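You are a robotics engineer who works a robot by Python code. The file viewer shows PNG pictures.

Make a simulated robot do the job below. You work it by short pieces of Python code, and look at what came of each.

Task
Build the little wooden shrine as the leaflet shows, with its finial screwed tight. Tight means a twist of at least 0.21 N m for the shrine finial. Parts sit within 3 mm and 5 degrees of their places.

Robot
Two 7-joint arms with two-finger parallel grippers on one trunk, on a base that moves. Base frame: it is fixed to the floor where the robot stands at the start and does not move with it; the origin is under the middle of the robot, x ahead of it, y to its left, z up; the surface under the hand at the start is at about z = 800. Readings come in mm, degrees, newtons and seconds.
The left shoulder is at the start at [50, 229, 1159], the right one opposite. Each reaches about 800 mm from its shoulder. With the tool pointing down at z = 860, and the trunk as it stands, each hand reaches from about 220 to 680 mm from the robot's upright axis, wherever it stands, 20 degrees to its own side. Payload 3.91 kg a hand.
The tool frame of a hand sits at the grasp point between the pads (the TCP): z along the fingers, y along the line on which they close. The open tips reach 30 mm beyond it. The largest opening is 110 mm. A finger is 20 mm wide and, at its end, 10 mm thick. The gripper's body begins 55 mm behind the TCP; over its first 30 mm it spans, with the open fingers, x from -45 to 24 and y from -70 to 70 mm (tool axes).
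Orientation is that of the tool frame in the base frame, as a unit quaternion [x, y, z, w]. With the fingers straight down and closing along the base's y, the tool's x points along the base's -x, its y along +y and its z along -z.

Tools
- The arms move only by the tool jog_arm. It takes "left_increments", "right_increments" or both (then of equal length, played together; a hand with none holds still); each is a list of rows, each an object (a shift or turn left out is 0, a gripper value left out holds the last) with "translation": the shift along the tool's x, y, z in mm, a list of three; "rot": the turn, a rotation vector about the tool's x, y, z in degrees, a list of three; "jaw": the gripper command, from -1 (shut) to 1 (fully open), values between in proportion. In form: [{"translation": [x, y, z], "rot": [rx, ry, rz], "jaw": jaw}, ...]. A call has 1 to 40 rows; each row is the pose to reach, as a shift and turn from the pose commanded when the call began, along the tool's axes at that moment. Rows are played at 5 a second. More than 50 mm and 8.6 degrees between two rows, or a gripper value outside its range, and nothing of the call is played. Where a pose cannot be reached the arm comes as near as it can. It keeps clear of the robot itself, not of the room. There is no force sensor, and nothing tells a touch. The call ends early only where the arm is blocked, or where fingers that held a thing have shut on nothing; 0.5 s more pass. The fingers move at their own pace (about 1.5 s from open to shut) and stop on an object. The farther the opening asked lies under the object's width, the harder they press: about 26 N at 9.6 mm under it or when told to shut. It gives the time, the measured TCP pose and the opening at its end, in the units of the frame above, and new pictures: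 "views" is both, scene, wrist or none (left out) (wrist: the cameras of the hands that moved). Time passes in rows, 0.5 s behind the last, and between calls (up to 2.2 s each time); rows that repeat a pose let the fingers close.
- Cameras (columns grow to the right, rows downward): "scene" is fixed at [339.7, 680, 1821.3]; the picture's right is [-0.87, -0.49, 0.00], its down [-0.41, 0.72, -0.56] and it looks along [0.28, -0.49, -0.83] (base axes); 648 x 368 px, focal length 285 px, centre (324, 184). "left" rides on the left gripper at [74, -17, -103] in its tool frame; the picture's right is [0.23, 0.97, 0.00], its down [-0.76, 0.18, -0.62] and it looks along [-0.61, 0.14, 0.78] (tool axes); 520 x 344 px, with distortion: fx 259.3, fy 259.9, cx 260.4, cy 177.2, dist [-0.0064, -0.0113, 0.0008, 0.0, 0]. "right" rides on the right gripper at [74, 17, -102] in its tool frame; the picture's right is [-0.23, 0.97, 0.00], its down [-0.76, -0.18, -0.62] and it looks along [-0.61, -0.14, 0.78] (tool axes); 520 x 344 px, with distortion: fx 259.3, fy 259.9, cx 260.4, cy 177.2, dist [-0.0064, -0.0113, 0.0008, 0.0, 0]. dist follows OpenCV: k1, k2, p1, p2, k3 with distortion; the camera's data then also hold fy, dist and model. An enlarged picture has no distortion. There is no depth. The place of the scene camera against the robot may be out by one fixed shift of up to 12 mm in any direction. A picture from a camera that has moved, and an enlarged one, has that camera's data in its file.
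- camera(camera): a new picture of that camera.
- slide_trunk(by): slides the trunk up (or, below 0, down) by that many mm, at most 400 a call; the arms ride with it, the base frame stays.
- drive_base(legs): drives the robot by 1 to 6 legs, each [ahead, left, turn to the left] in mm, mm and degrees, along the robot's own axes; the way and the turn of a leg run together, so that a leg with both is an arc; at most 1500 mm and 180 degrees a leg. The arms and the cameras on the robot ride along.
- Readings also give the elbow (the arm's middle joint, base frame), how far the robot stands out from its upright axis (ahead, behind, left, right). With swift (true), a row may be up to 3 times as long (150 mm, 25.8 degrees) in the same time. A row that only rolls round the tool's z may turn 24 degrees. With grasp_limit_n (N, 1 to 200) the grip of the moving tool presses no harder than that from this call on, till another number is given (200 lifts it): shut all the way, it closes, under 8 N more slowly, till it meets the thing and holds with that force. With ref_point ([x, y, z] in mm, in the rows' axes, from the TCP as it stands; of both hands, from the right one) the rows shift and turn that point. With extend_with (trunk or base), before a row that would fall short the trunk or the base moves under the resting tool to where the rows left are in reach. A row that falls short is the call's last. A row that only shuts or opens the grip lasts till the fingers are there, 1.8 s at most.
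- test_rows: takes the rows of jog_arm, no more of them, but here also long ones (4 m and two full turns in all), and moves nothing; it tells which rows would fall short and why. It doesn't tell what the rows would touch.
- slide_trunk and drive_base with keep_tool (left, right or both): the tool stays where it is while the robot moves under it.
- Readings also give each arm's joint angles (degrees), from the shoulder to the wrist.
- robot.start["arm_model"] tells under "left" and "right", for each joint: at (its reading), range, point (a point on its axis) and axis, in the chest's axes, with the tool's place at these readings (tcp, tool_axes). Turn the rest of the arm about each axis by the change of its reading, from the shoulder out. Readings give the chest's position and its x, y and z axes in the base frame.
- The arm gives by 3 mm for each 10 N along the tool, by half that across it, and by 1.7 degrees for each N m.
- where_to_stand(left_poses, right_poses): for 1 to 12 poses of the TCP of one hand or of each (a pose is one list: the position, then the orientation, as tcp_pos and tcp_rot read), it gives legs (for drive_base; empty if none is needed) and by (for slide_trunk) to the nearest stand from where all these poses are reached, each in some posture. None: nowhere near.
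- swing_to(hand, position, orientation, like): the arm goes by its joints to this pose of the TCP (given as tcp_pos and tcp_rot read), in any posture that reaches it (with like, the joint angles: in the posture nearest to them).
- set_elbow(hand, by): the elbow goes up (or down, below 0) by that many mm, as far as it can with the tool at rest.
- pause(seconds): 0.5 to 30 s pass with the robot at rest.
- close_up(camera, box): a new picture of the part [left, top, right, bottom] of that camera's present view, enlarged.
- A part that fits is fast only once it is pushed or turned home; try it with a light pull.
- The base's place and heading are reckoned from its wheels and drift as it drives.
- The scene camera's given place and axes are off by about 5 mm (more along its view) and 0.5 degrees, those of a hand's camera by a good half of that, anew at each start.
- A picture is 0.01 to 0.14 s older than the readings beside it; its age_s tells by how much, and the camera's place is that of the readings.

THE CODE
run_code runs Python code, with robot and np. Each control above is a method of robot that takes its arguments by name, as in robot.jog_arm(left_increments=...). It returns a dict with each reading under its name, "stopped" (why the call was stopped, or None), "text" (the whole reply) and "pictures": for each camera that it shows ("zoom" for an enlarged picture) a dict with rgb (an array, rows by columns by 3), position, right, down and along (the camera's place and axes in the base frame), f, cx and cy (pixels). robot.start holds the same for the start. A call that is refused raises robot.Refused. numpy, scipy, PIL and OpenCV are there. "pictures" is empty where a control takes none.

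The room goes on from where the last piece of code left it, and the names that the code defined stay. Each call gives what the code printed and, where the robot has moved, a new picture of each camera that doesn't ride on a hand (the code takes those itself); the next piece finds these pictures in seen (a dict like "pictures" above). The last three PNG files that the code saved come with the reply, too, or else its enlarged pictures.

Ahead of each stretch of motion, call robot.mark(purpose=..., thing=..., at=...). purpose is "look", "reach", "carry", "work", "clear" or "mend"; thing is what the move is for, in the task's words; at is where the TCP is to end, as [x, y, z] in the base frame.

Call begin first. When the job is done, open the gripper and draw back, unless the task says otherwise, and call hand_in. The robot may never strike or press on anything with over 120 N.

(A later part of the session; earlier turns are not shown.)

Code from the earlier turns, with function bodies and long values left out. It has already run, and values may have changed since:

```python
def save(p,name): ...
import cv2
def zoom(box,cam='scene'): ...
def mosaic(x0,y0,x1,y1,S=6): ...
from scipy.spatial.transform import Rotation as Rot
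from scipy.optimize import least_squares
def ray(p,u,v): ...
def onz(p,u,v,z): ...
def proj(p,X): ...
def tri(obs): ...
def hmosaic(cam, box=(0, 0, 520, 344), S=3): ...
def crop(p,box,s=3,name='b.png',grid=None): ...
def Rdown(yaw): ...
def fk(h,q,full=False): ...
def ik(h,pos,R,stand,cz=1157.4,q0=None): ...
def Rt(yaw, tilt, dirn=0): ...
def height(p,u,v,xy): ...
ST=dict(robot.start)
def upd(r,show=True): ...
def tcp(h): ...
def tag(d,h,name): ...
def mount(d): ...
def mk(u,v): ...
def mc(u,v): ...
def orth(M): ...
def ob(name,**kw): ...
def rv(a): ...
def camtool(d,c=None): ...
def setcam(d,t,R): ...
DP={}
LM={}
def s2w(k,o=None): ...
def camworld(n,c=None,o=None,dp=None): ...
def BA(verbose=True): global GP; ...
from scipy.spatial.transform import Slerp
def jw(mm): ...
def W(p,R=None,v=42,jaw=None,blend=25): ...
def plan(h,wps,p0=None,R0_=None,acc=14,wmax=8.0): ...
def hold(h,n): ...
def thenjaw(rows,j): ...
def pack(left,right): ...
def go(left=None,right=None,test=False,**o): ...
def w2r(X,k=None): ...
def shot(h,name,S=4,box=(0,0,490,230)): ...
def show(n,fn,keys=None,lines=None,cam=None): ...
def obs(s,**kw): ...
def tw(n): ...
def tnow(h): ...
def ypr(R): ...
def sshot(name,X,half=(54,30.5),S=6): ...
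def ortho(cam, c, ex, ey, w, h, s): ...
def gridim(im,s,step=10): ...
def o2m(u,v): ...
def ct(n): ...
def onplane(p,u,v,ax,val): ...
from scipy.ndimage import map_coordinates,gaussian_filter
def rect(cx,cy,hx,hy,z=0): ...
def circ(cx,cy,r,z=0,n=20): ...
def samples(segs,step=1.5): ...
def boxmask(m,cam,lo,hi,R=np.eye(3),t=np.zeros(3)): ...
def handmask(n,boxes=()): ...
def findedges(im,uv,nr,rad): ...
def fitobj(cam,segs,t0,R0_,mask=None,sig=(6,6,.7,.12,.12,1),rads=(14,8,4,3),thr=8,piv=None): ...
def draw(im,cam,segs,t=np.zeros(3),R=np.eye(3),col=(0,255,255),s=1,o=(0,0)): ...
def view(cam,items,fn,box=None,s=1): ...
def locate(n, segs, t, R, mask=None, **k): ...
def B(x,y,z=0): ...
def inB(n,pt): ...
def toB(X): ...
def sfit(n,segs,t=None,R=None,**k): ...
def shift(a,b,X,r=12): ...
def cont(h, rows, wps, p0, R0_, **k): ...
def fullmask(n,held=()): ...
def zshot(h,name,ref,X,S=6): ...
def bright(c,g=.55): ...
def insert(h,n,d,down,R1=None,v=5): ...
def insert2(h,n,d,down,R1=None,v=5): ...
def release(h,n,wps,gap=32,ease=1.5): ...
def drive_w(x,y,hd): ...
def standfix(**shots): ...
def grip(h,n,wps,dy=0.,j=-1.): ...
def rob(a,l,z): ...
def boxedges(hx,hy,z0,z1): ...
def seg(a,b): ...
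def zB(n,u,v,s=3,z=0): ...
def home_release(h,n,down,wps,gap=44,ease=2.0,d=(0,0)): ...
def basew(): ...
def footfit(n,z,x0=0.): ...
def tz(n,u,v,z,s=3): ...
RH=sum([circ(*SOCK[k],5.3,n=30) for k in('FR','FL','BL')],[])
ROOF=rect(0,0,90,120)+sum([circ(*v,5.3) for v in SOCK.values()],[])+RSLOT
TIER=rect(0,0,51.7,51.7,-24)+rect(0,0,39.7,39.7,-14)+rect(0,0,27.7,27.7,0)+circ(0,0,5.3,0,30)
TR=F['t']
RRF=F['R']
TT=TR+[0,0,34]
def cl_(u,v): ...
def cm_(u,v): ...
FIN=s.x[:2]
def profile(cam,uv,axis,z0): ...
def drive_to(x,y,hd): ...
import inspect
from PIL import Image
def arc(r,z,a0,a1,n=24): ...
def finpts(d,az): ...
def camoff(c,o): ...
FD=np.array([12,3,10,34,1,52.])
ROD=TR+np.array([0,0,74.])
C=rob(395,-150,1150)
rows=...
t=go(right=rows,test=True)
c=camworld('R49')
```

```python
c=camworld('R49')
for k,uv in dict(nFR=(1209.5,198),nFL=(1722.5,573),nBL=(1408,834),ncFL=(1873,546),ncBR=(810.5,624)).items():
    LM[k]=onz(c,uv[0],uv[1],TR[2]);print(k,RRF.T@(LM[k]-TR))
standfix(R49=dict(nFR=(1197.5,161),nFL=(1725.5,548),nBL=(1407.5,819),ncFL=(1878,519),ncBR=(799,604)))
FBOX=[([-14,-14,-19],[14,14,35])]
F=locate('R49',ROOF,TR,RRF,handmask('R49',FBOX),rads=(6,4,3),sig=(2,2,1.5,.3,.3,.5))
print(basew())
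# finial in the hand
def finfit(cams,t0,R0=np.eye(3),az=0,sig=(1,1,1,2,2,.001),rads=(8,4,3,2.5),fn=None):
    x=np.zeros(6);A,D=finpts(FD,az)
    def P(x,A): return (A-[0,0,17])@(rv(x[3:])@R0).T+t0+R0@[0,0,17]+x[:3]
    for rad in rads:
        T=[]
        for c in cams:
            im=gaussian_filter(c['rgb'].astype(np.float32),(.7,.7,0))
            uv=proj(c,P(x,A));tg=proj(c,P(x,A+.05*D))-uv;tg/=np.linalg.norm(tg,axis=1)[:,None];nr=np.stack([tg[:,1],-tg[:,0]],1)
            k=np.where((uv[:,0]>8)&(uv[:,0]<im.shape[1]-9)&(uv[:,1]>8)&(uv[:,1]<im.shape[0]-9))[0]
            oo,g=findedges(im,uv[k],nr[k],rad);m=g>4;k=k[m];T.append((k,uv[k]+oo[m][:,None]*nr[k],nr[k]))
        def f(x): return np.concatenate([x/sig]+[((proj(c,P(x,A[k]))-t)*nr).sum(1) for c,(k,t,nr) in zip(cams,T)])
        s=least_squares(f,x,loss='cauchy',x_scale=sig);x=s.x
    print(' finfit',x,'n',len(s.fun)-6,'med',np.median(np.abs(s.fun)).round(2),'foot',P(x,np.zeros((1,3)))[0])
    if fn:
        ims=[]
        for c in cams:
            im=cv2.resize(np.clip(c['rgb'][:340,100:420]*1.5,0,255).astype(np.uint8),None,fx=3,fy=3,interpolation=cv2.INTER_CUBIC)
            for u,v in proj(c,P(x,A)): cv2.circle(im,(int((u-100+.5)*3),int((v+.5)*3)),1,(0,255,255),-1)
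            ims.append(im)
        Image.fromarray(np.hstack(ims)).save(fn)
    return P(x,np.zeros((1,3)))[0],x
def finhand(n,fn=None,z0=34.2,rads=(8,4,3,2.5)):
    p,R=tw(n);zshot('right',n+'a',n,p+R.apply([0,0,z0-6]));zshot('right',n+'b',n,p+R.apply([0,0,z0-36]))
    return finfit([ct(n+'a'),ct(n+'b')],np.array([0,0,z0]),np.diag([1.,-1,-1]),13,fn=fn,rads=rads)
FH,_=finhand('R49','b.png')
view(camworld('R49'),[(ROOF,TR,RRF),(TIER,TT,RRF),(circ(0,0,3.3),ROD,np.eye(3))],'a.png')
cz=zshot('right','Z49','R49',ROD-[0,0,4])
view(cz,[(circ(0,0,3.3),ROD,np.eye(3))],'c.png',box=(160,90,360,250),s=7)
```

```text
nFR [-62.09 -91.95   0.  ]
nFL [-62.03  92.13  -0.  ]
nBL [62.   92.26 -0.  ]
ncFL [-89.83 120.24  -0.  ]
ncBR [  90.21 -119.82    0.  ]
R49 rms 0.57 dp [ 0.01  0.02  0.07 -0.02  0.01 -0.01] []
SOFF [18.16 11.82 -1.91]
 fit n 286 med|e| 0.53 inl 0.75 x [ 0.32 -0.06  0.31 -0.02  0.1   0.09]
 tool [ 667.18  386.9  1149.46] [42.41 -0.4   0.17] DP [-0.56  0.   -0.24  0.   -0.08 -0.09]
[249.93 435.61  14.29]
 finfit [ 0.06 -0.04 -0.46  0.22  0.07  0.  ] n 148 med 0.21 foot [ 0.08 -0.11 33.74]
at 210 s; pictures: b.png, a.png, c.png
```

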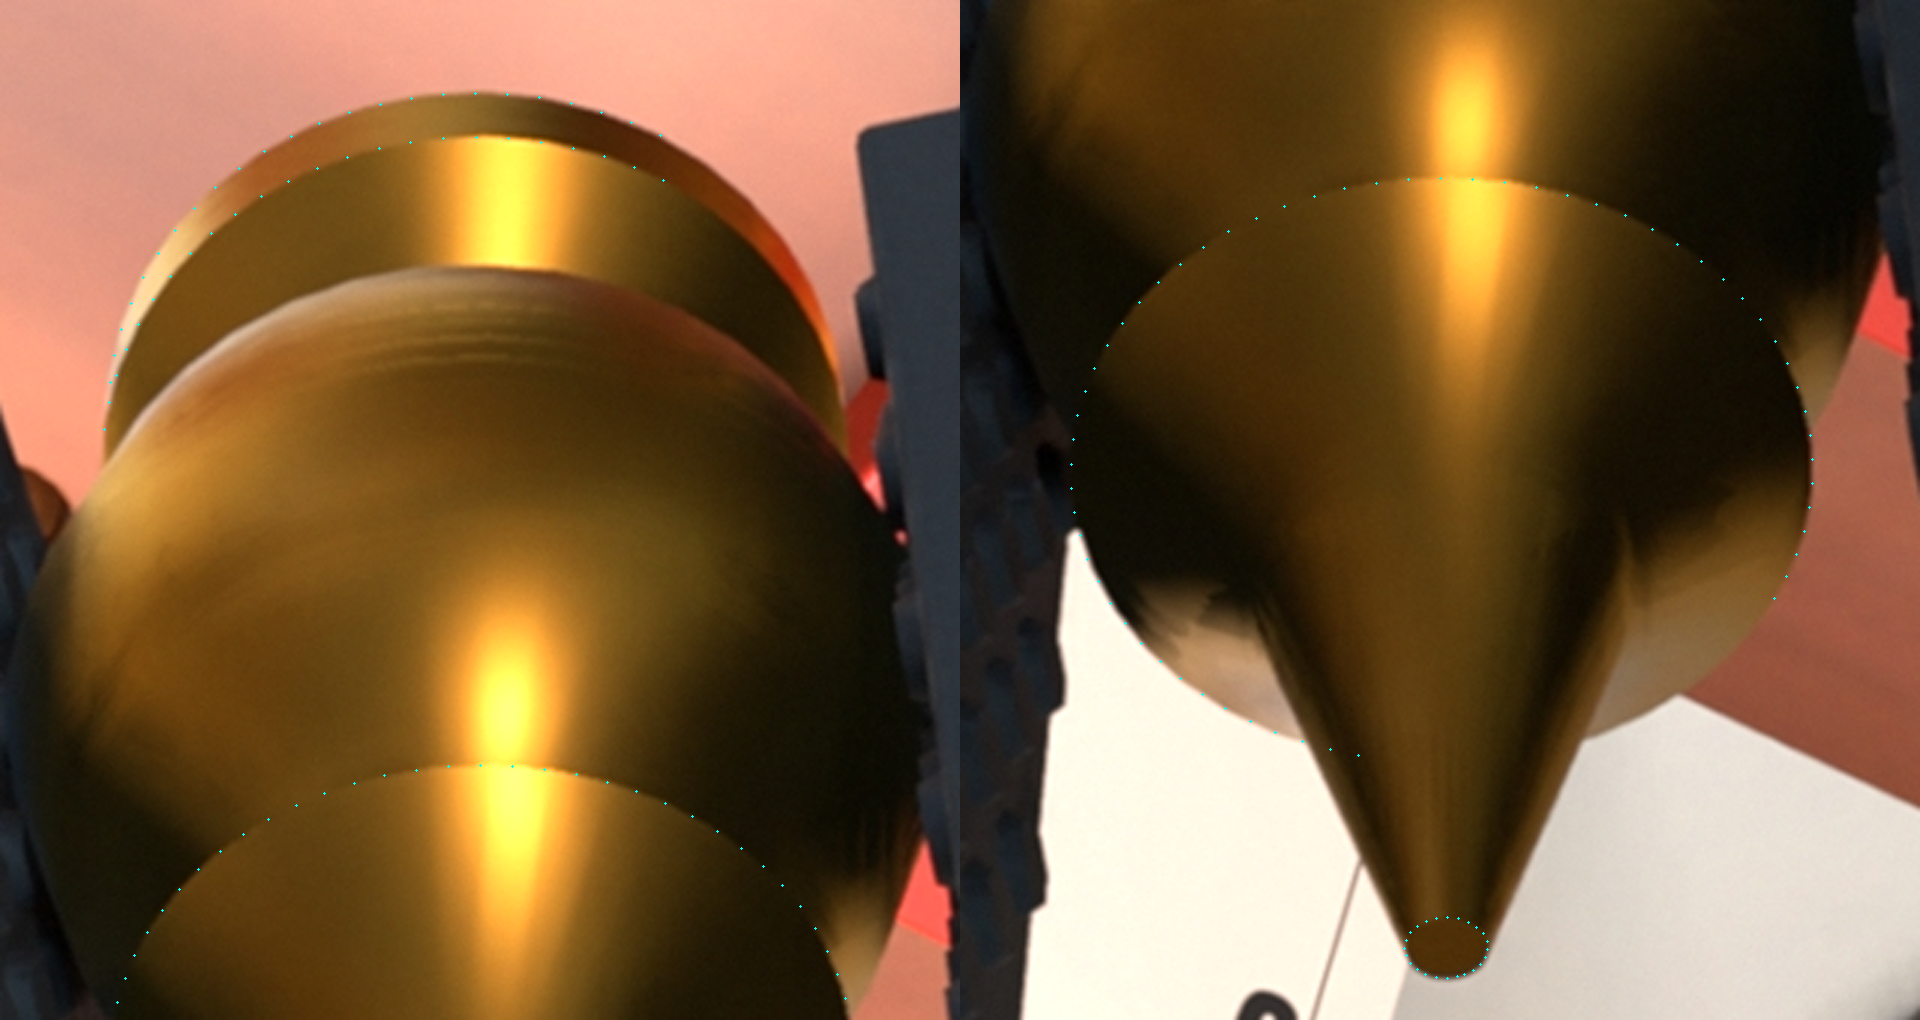

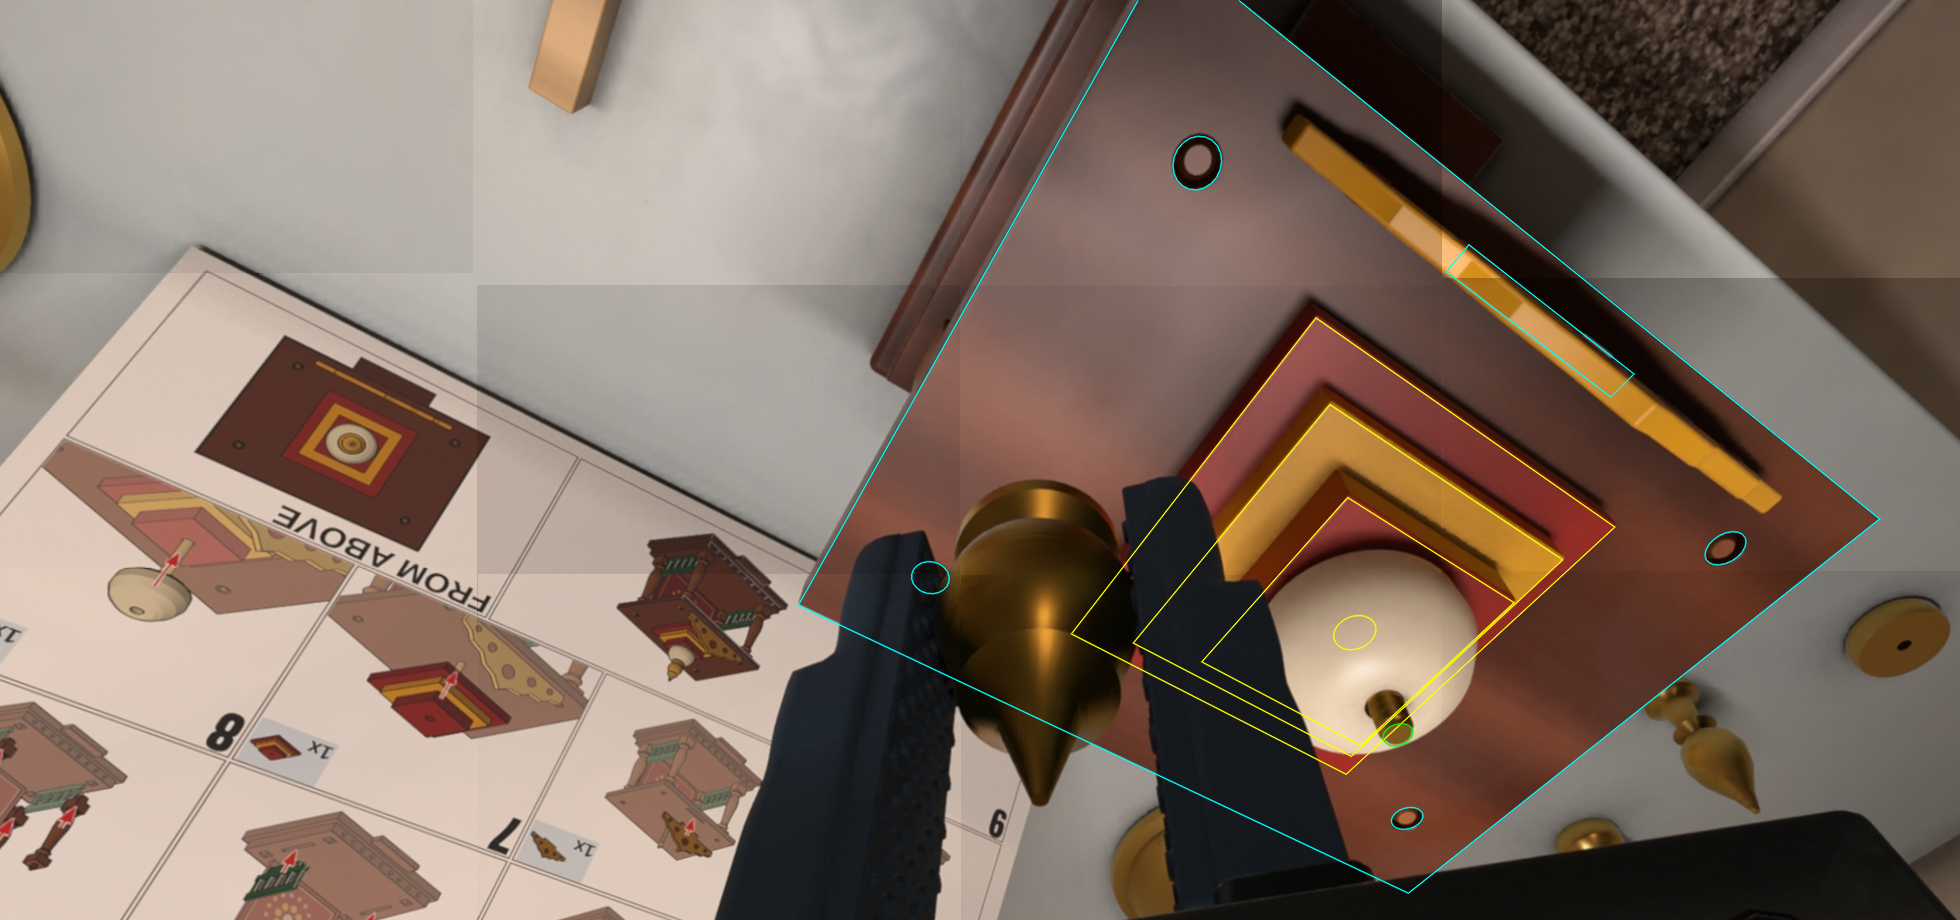

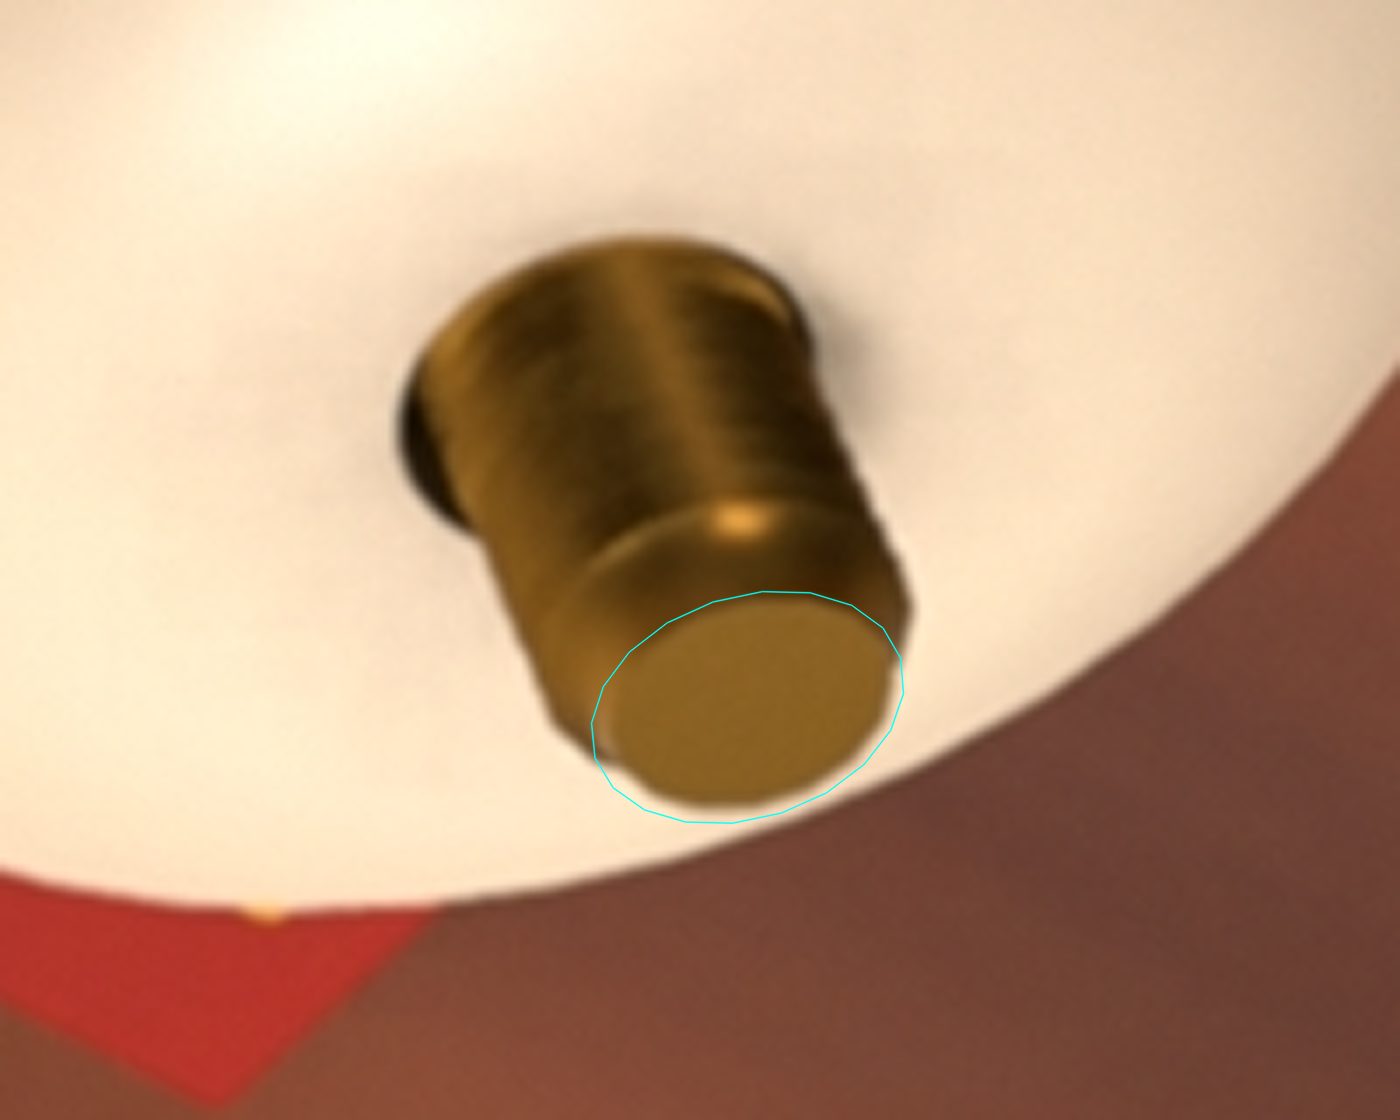

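```python
robot.mark(purpose='carry',thing='shrine finial',at=[float(x) for x in ROD+[0,0,31]])
p,R=tw('R49')
rows=plan('right',[W(ROD+[0,0,56],70,blend=16),W(ROD+[0,0,38.5],70,v=12)],p,Rdown(ypr(R)[0]))
t=go(right=rows,test=True)
if 'every row' in t['text']:
    r=go(right=rows)
    print(r["right joints allow a turn about the tool's z of"])
    shot('right','R50');DP['R50']=np.zeros(6)
    TIERO=[(a+TT-TR,b+TT-TR) for a,b in TIER if np.linalg.norm(a[:2])>10]
    F=locate('R50',ROOF,TR,RRF,handmask('R50',FBOX),rads=(12,6,4,3),sig=(2,2,2,.3,.3,.5))
    print('foot - rod',tw('R50')[0]+tw('R50')[1].apply(FH)-ROD)
    view(camworld('R50'),[(ROOF,TR,RRF),(TIER,TT,RRF),(circ(0,0,3),ROD,np.eye(3))],'a.png')
    s=sshot('S50',ROD);view(s,[(circ(0,0,3),ROD,np.eye(3))],'b.png',s=2)
```

```text
8 rows: every row is in reach
8 rows
t 212.3 stopped: None base [232.2, 424.0, 16.2] chest [231.5, 422.8, 1161.2]
  left [ 445.3  756.  1124.2] ypr [16.21 -0.06 -0.36] gap 67.8 q [ 112.   70.  -79.  130.  -63.  108. -114.]
  right [ 671.6  497.3 1109.1] ypr [72.02 -0.53 -0.24] gap 26.5 q [ 107.   22.  -86.   92.  -74.   99. -164.]
[360.0, -10.0]
 fit n 200 med|e| 0.39 inl 0.79 x [-0.79  0.37 -1.14 -0.32 -0.09 -0.07]
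 tool [ 692.5   493.46 1110.23] [70.18 -0.8  -0.05] DP [ 1.   -0.96  1.13  0.31  0.1   0.07]
foot - rod [1.21 0.37 4.7 ]
at 212 s; pictures: scene, a.png, b.png
```

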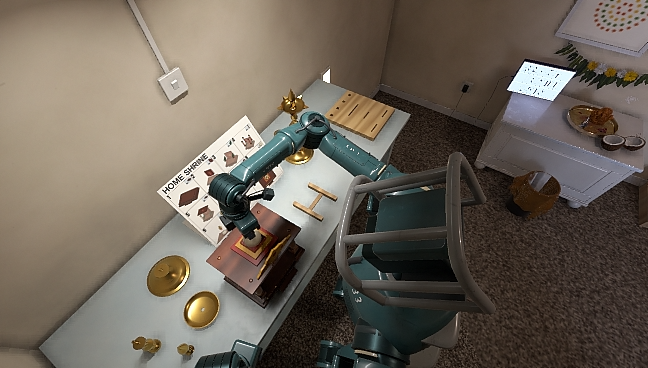

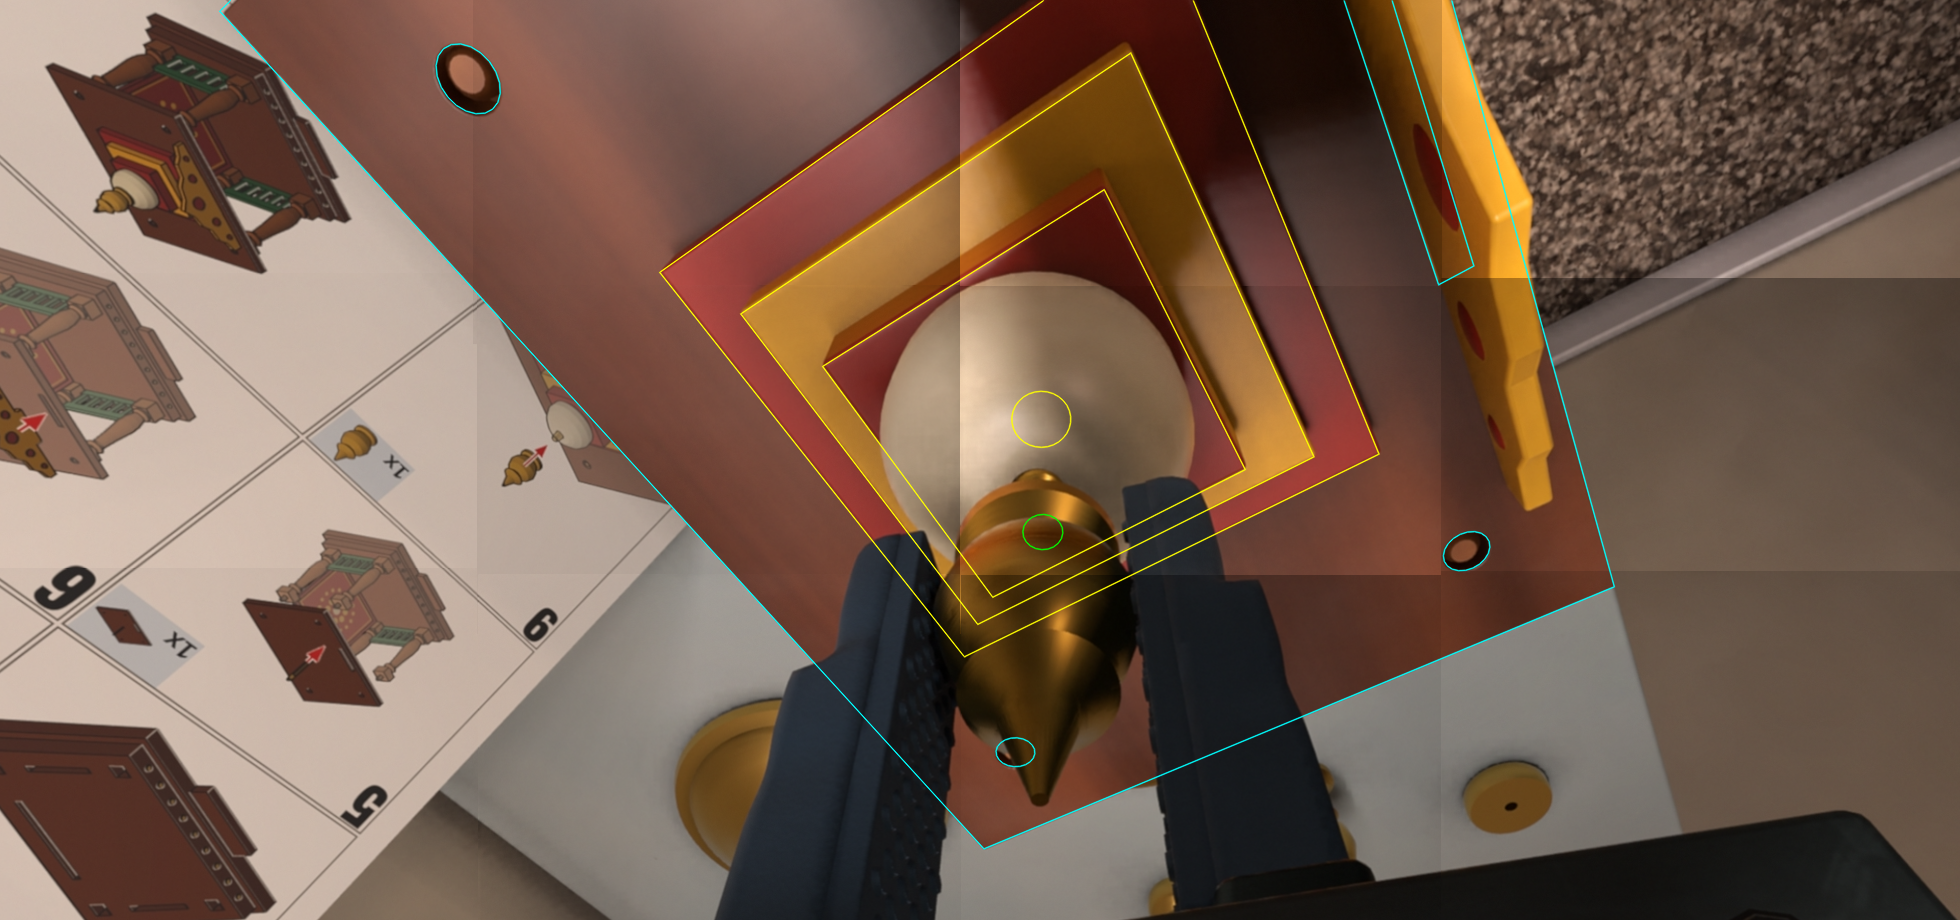

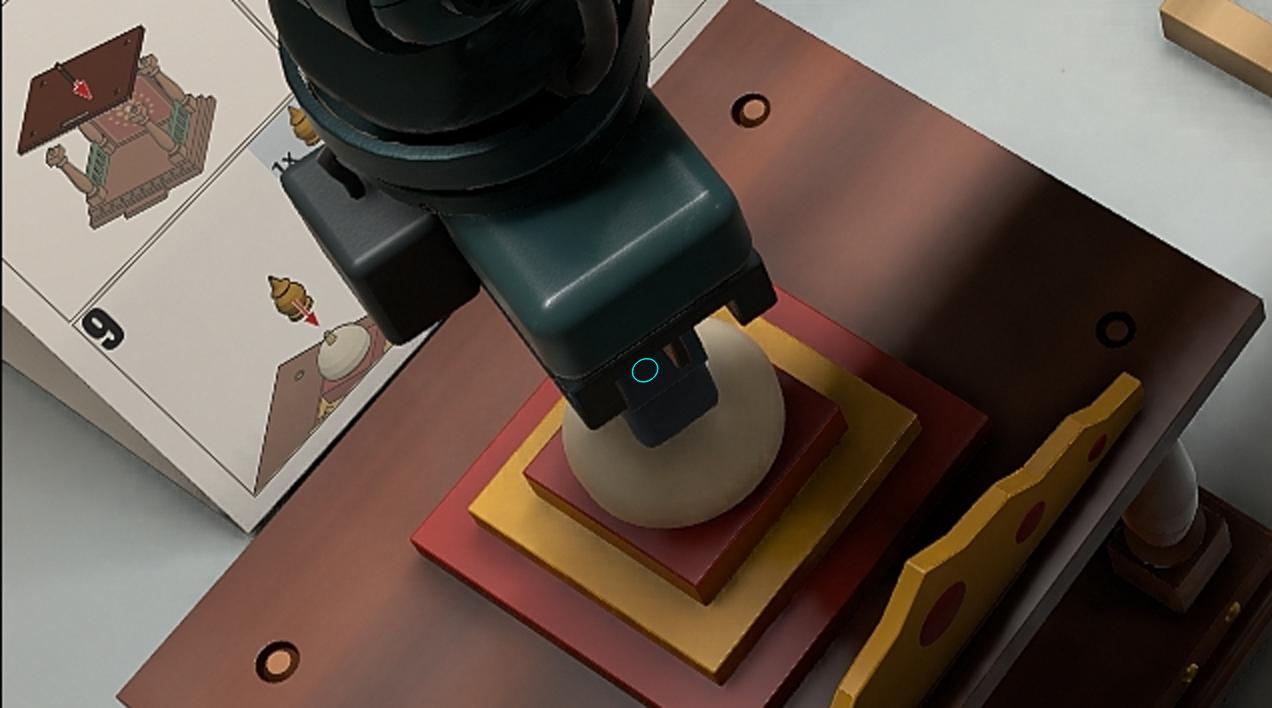

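```python
ROOF2=[(a,b) for a,b in ROOF if not (abs(a[0]+78)<8 and abs(a[1])<40 and abs(b[1])<40)]
print(len(ROOF),len(ROOF2))
TIER2=[(a,b) for a,b in TIER if np.linalg.norm(a[:2])>10]
def meas(n,fn='a.png',z0=33.8,fn2=None,rads=(8,4,3,2.5),dp=None):
    shot('right',n);DP[n]=np.zeros(6) if dp is None else dp.copy();m=handmask(n,FBOX)
    locate(n,ROOF2+TIERO,TR,RRF,m,rads=(14,8,4),sig=(2,2,2,.3,.3,.7))
    locate(n,ROOF2,TR,RRF,m,rads=(4,3,2.5),sig=(1,1,1,.2,.2,.5))
    c=camworld(n);m2=m.copy();u,v=proj(c,TT+[0,0,13]);rr=np.linalg.norm(proj(c,TT+[0,0,13]+26.5*np.array(c['right']))-[u,v]);cv2.circle(m2,(int(u),int(v)),int(rr),1,-1)
    T=fitobj(c,TIER2,TT,RRF,m2,rads=(8,4,3),sig=(1,1,.5,.1,.1,3))
    print(' tier vs roof',T['x'])
    fh,x=finhand(n,fn2,z0,rads);p,R=tw(n);print(' foot - rod',p+R.apply(fh)-ROD,' tcp - rod',p-ROD)
    if fn: view(c,[(ROOF2,TR,RRF),(TIER2,TT,RRF)],fn)
    return fh
locate('R50',ROOF2+TIERO,TR,RRF,handmask('R50',FBOX),rads=(4,3),sig=(2,2,2,.3,.3,.5))
p,R=tw('R50');print(p+R.apply(FH)-ROD)
R1=Rdown(70.2)*Rot.identity();R1=Slerp([0,1],Rot.concatenate([R,R1]))(.8)
o=-R1.apply(FH)
rows=plan('right',[W(ROD+o+[0,0,2.5],R1,v=3,blend=1),W(ROD+o+[0,0,-4.5],R1,v=2.5)],p,R)
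for q in rows: print(q)
r=go(right=rows)
CZ=(ROD+o)[2]-4.5  # commanded TCP height
fh=meas('R51',fn2='b.png')
print('commanded z',CZ)
```

```text
88 84
 fit n 394 med|e| 0.54 inl 0.87 x [-0.17  0.02  0.01  0.08 -0.33 -0.06]
 tool [ 693.33  493.6  1110.22] [70.23 -0.61  0.23] DP [ 1.82 -0.79  1.12  0.22  0.43  0.12]
[1.84 0.46 4.69]
{'translation': [0.6926705340648547, 1.4577781953543774, 2.054694532793534], 'rot': [0.1735899004041699, 0.4516598825456213, 0.025255109656597153], 'jaw': -1.0}
{'translation': [0.8181786160830343, 1.6652022918741622, 4.497357314515094], 'rot': [0.18776755940531908, 0.4885484329988544, 0.027317777656954437], 'jaw': -1.0}
{'translation': [0.8443426829145187, 1.6551554031736384, 6.951736491067072], 'rot': [0.18776755940531908, 0.4885484329988544, 0.027317777656954437], 'jaw': -1.0}
{'translation': [0.8681238630111798, 1.6460235326912274, 9.182583614299478], 'rot': [0.18776755940531908, 0.4885484329988544, 0.027317777656954437], 'jaw': -1.0}
4 rows
t 213.3 stopped: None base [232.2, 424.0, 16.2] chest [229.8, 421.6, 1160.9]
  left [ 443.8  756.2 1124.6] ypr [16.21 -0.06 -0.36] gap 67.8 q [ 112.   70.  -79.  130.  -63.  108. -114.]
  right [ 668.8  497.1 1104.5] ypr [72.02 -0.14 -0.39] gap 26.5 q [ 106.   22.  -86.   93.  -75.   99. -164.]
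 fit n 398 med|e| 0.69 inl 0.79 x [-1.21  0.22 -1.13 -0.13 -0.47 -0.11]
 tool [ 690.82  493.87 1105.61] [70.23 -0.11  0.1 ] DP [ 2.11 -0.4   1.11  0.12  0.47  0.11]
 fit n 152 med|e| 0.27 inl 0.93 x [ 0.27  0.12 -0.27  0.01  0.22  0.08]
 tool [ 690.15  493.77 1105.88] [70.14 -0.18 -0.11] DP [ 1.43 -0.53  1.38  0.12  0.26  0.03]
 fit n 243 med|e| 0.51 inl 0.72 x [-0.5  -0.28  0.69 -0.01 -0.03  0.15]
 tier vs roof [-0.5  -0.28  0.69 -0.01 -0.03  0.15]
 finfit [ 0.06 -0.05 -0.08  0.25  0.06  0.  ] n 158 med 0.22 foot [ 0.08 -0.12 33.72]
 foot - rod [-1.22  0.32  0.37]  tcp - rod [-1.41  0.36 34.08]
commanded z 1101.0334759896177
at 213 s; pictures: scene, b.png, a.png
```

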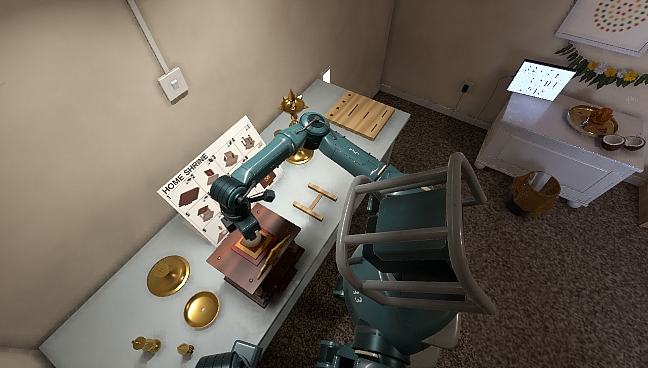

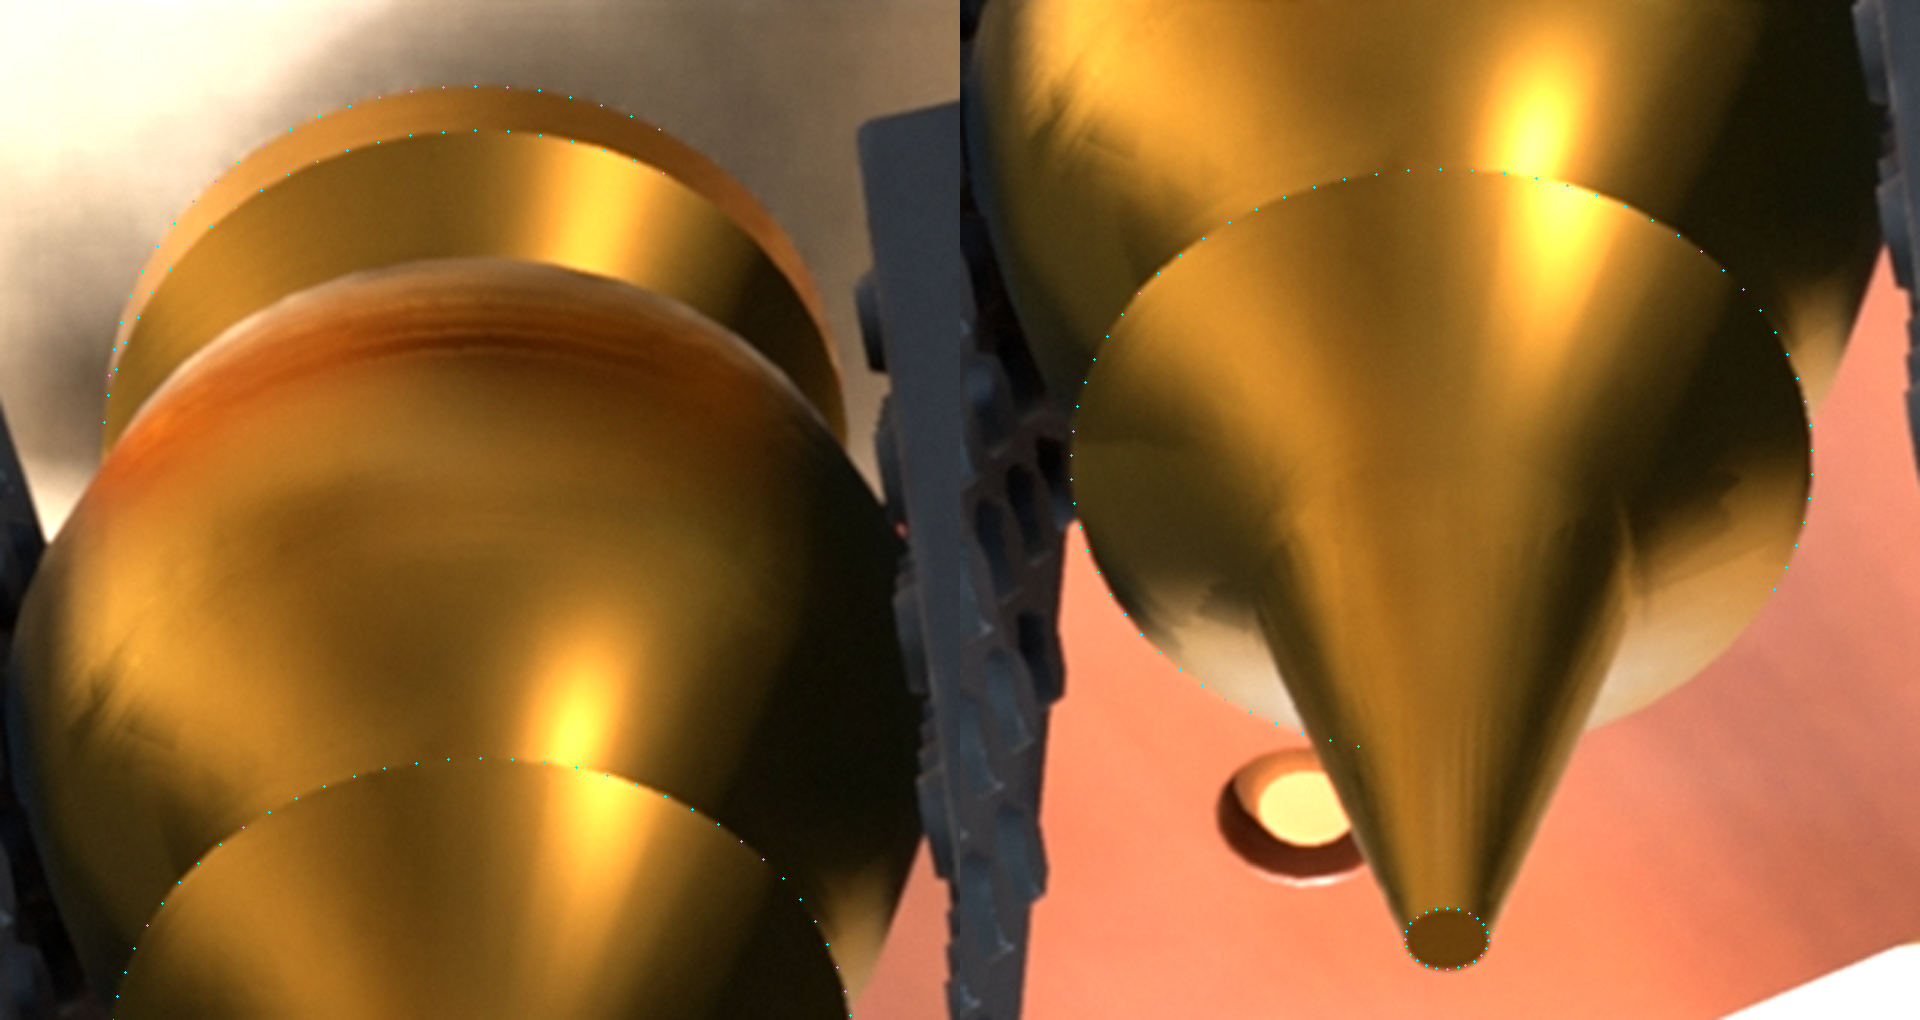

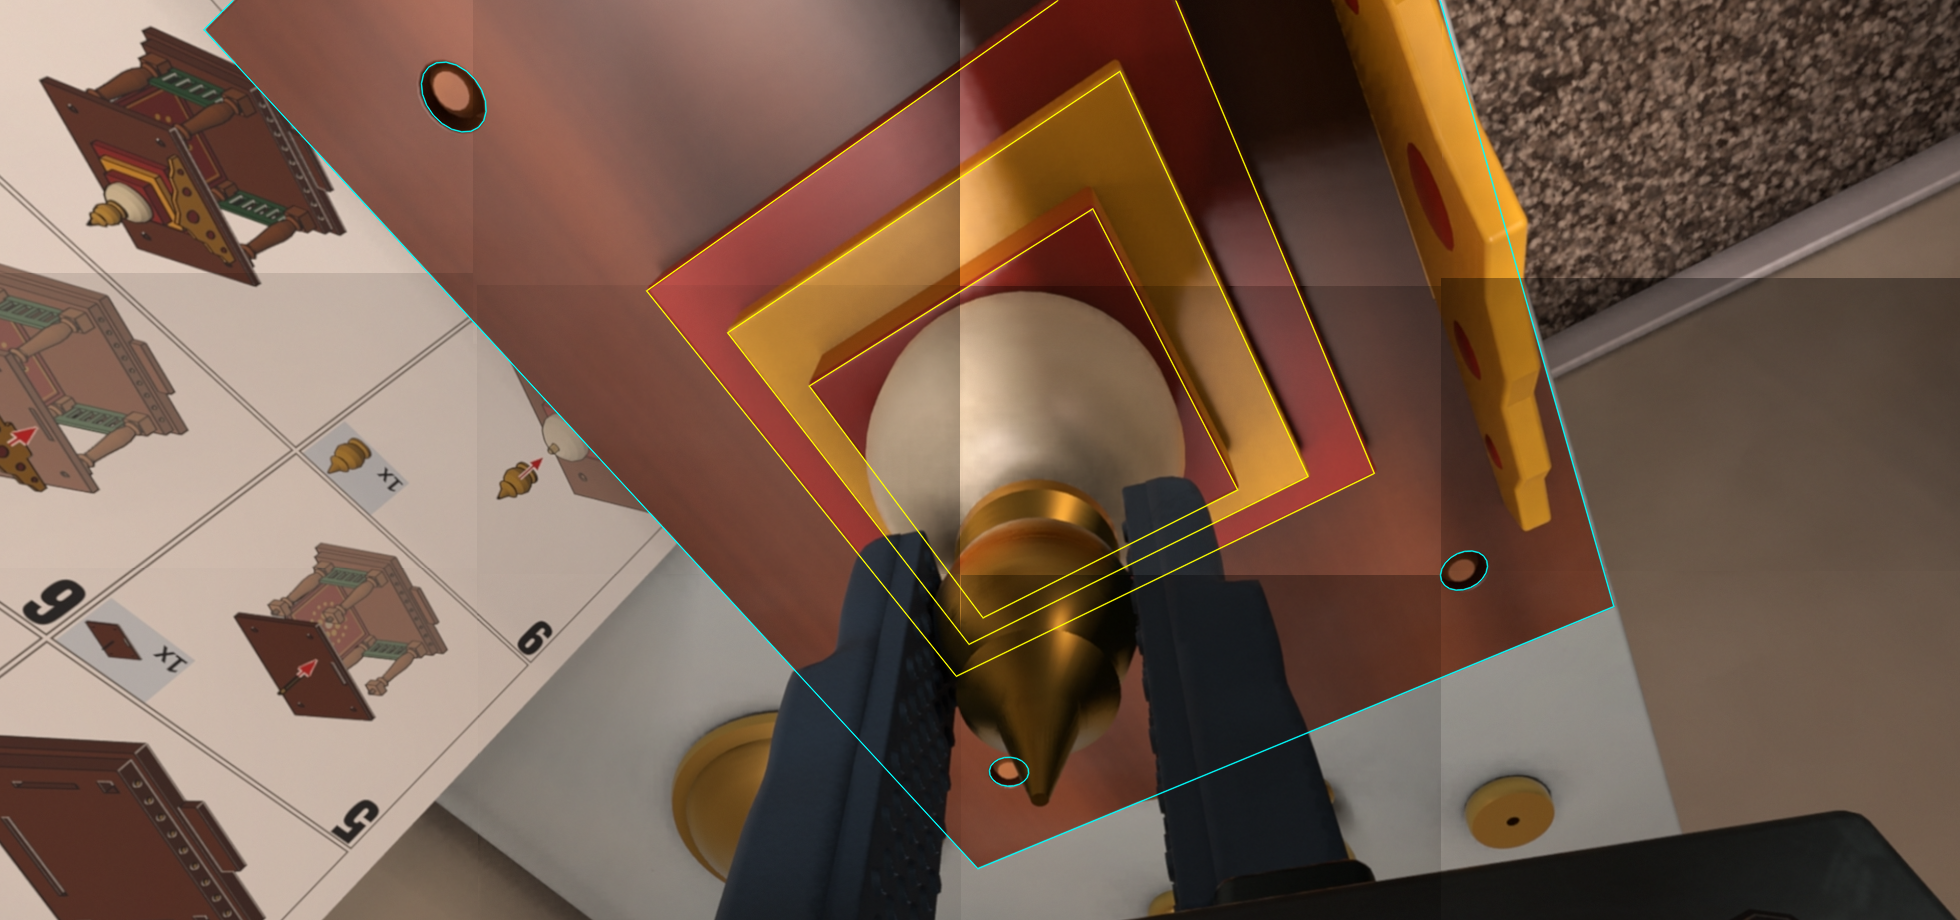

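```python
def dense(segs,step):
    A=[];D=[]
    for a,b in segs:
        L=np.linalg.norm(b-a);n=max(1,int(round(L/step)))
        for t in (np.arange(n)+.5)/n: A.append(a+t*(b-a));D.append((b-a)/L)
    return np.array(A),np.array(D)
print([ (np.round(a,1),np.round(b,1)) for a,b in TIER2])
crop(camworld('R50'),(940,430,1140,540),9,'a.png')
c=camworld('R51')
view(c,[(ROOF2,TR,RRF),(TIER2,TT,RRF)],'b.png',box=(630,40,1400,520),s=2.5)
for n in('R50','R51'):
    c=camworld(n);p,R=tw(n);print(n,'axis',proj(c,np.array([TR,TT,ROD-[0,0,10],ROD])),'foot',proj(c,p+R.apply(FH)))
```

```text
[(array([-51.7, -51.7, -24. ]), array([ 51.7, -51.7, -24. ])), (array([ 51.7, -51.7, -24. ]), array([ 51.7,  51.7, -24. ])), (array([ 51.7,  51.7, -24. ]), array([-51.7,  51.7, -24. ])), (array([-51.7,  51.7, -24. ]), array([-51.7, -51.7, -24. ])), (array([-39.7, -39.7, -14. ]), array([ 39.7, -39.7, -14. ])), (array([ 39.7, -39.7, -14. ]), array([ 39.7,  39.7, -14. ])), (array([ 39.7,  39.7, -14. ]), array([-39.7,  39.7, -14. ])), (array([-39.7,  39.7, -14. ]), array([-39.7, -39.7, -14. ])), (array([-27.7, -27.7,   0. ]), array([ 27.7, -27.7,   0. ])), (array([ 27.7, -27.7,   0. ]), array([27.7, 27.7,  0. ])), (array([27.7, 27.7,  0. ]), array([-27.7,  27.7,   0. ])), (array([-27.7,  27.7,   0. ]), array([-27.7, -27.7,   0. ]))]
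R50 axis [[1040.63  349.04]
 [1042.47  418.15]
 [1044.6   497.66]
 [1045.45  529.44]] foot [1037.08  553.76]
R51 axis [[1031.28  367.86]
 [1030.35  439.31]
 [1029.29  521.87]
 [1028.86  554.99]] foot [1037.08  553.76]
at 213 s; pictures: a.png, b.png
```

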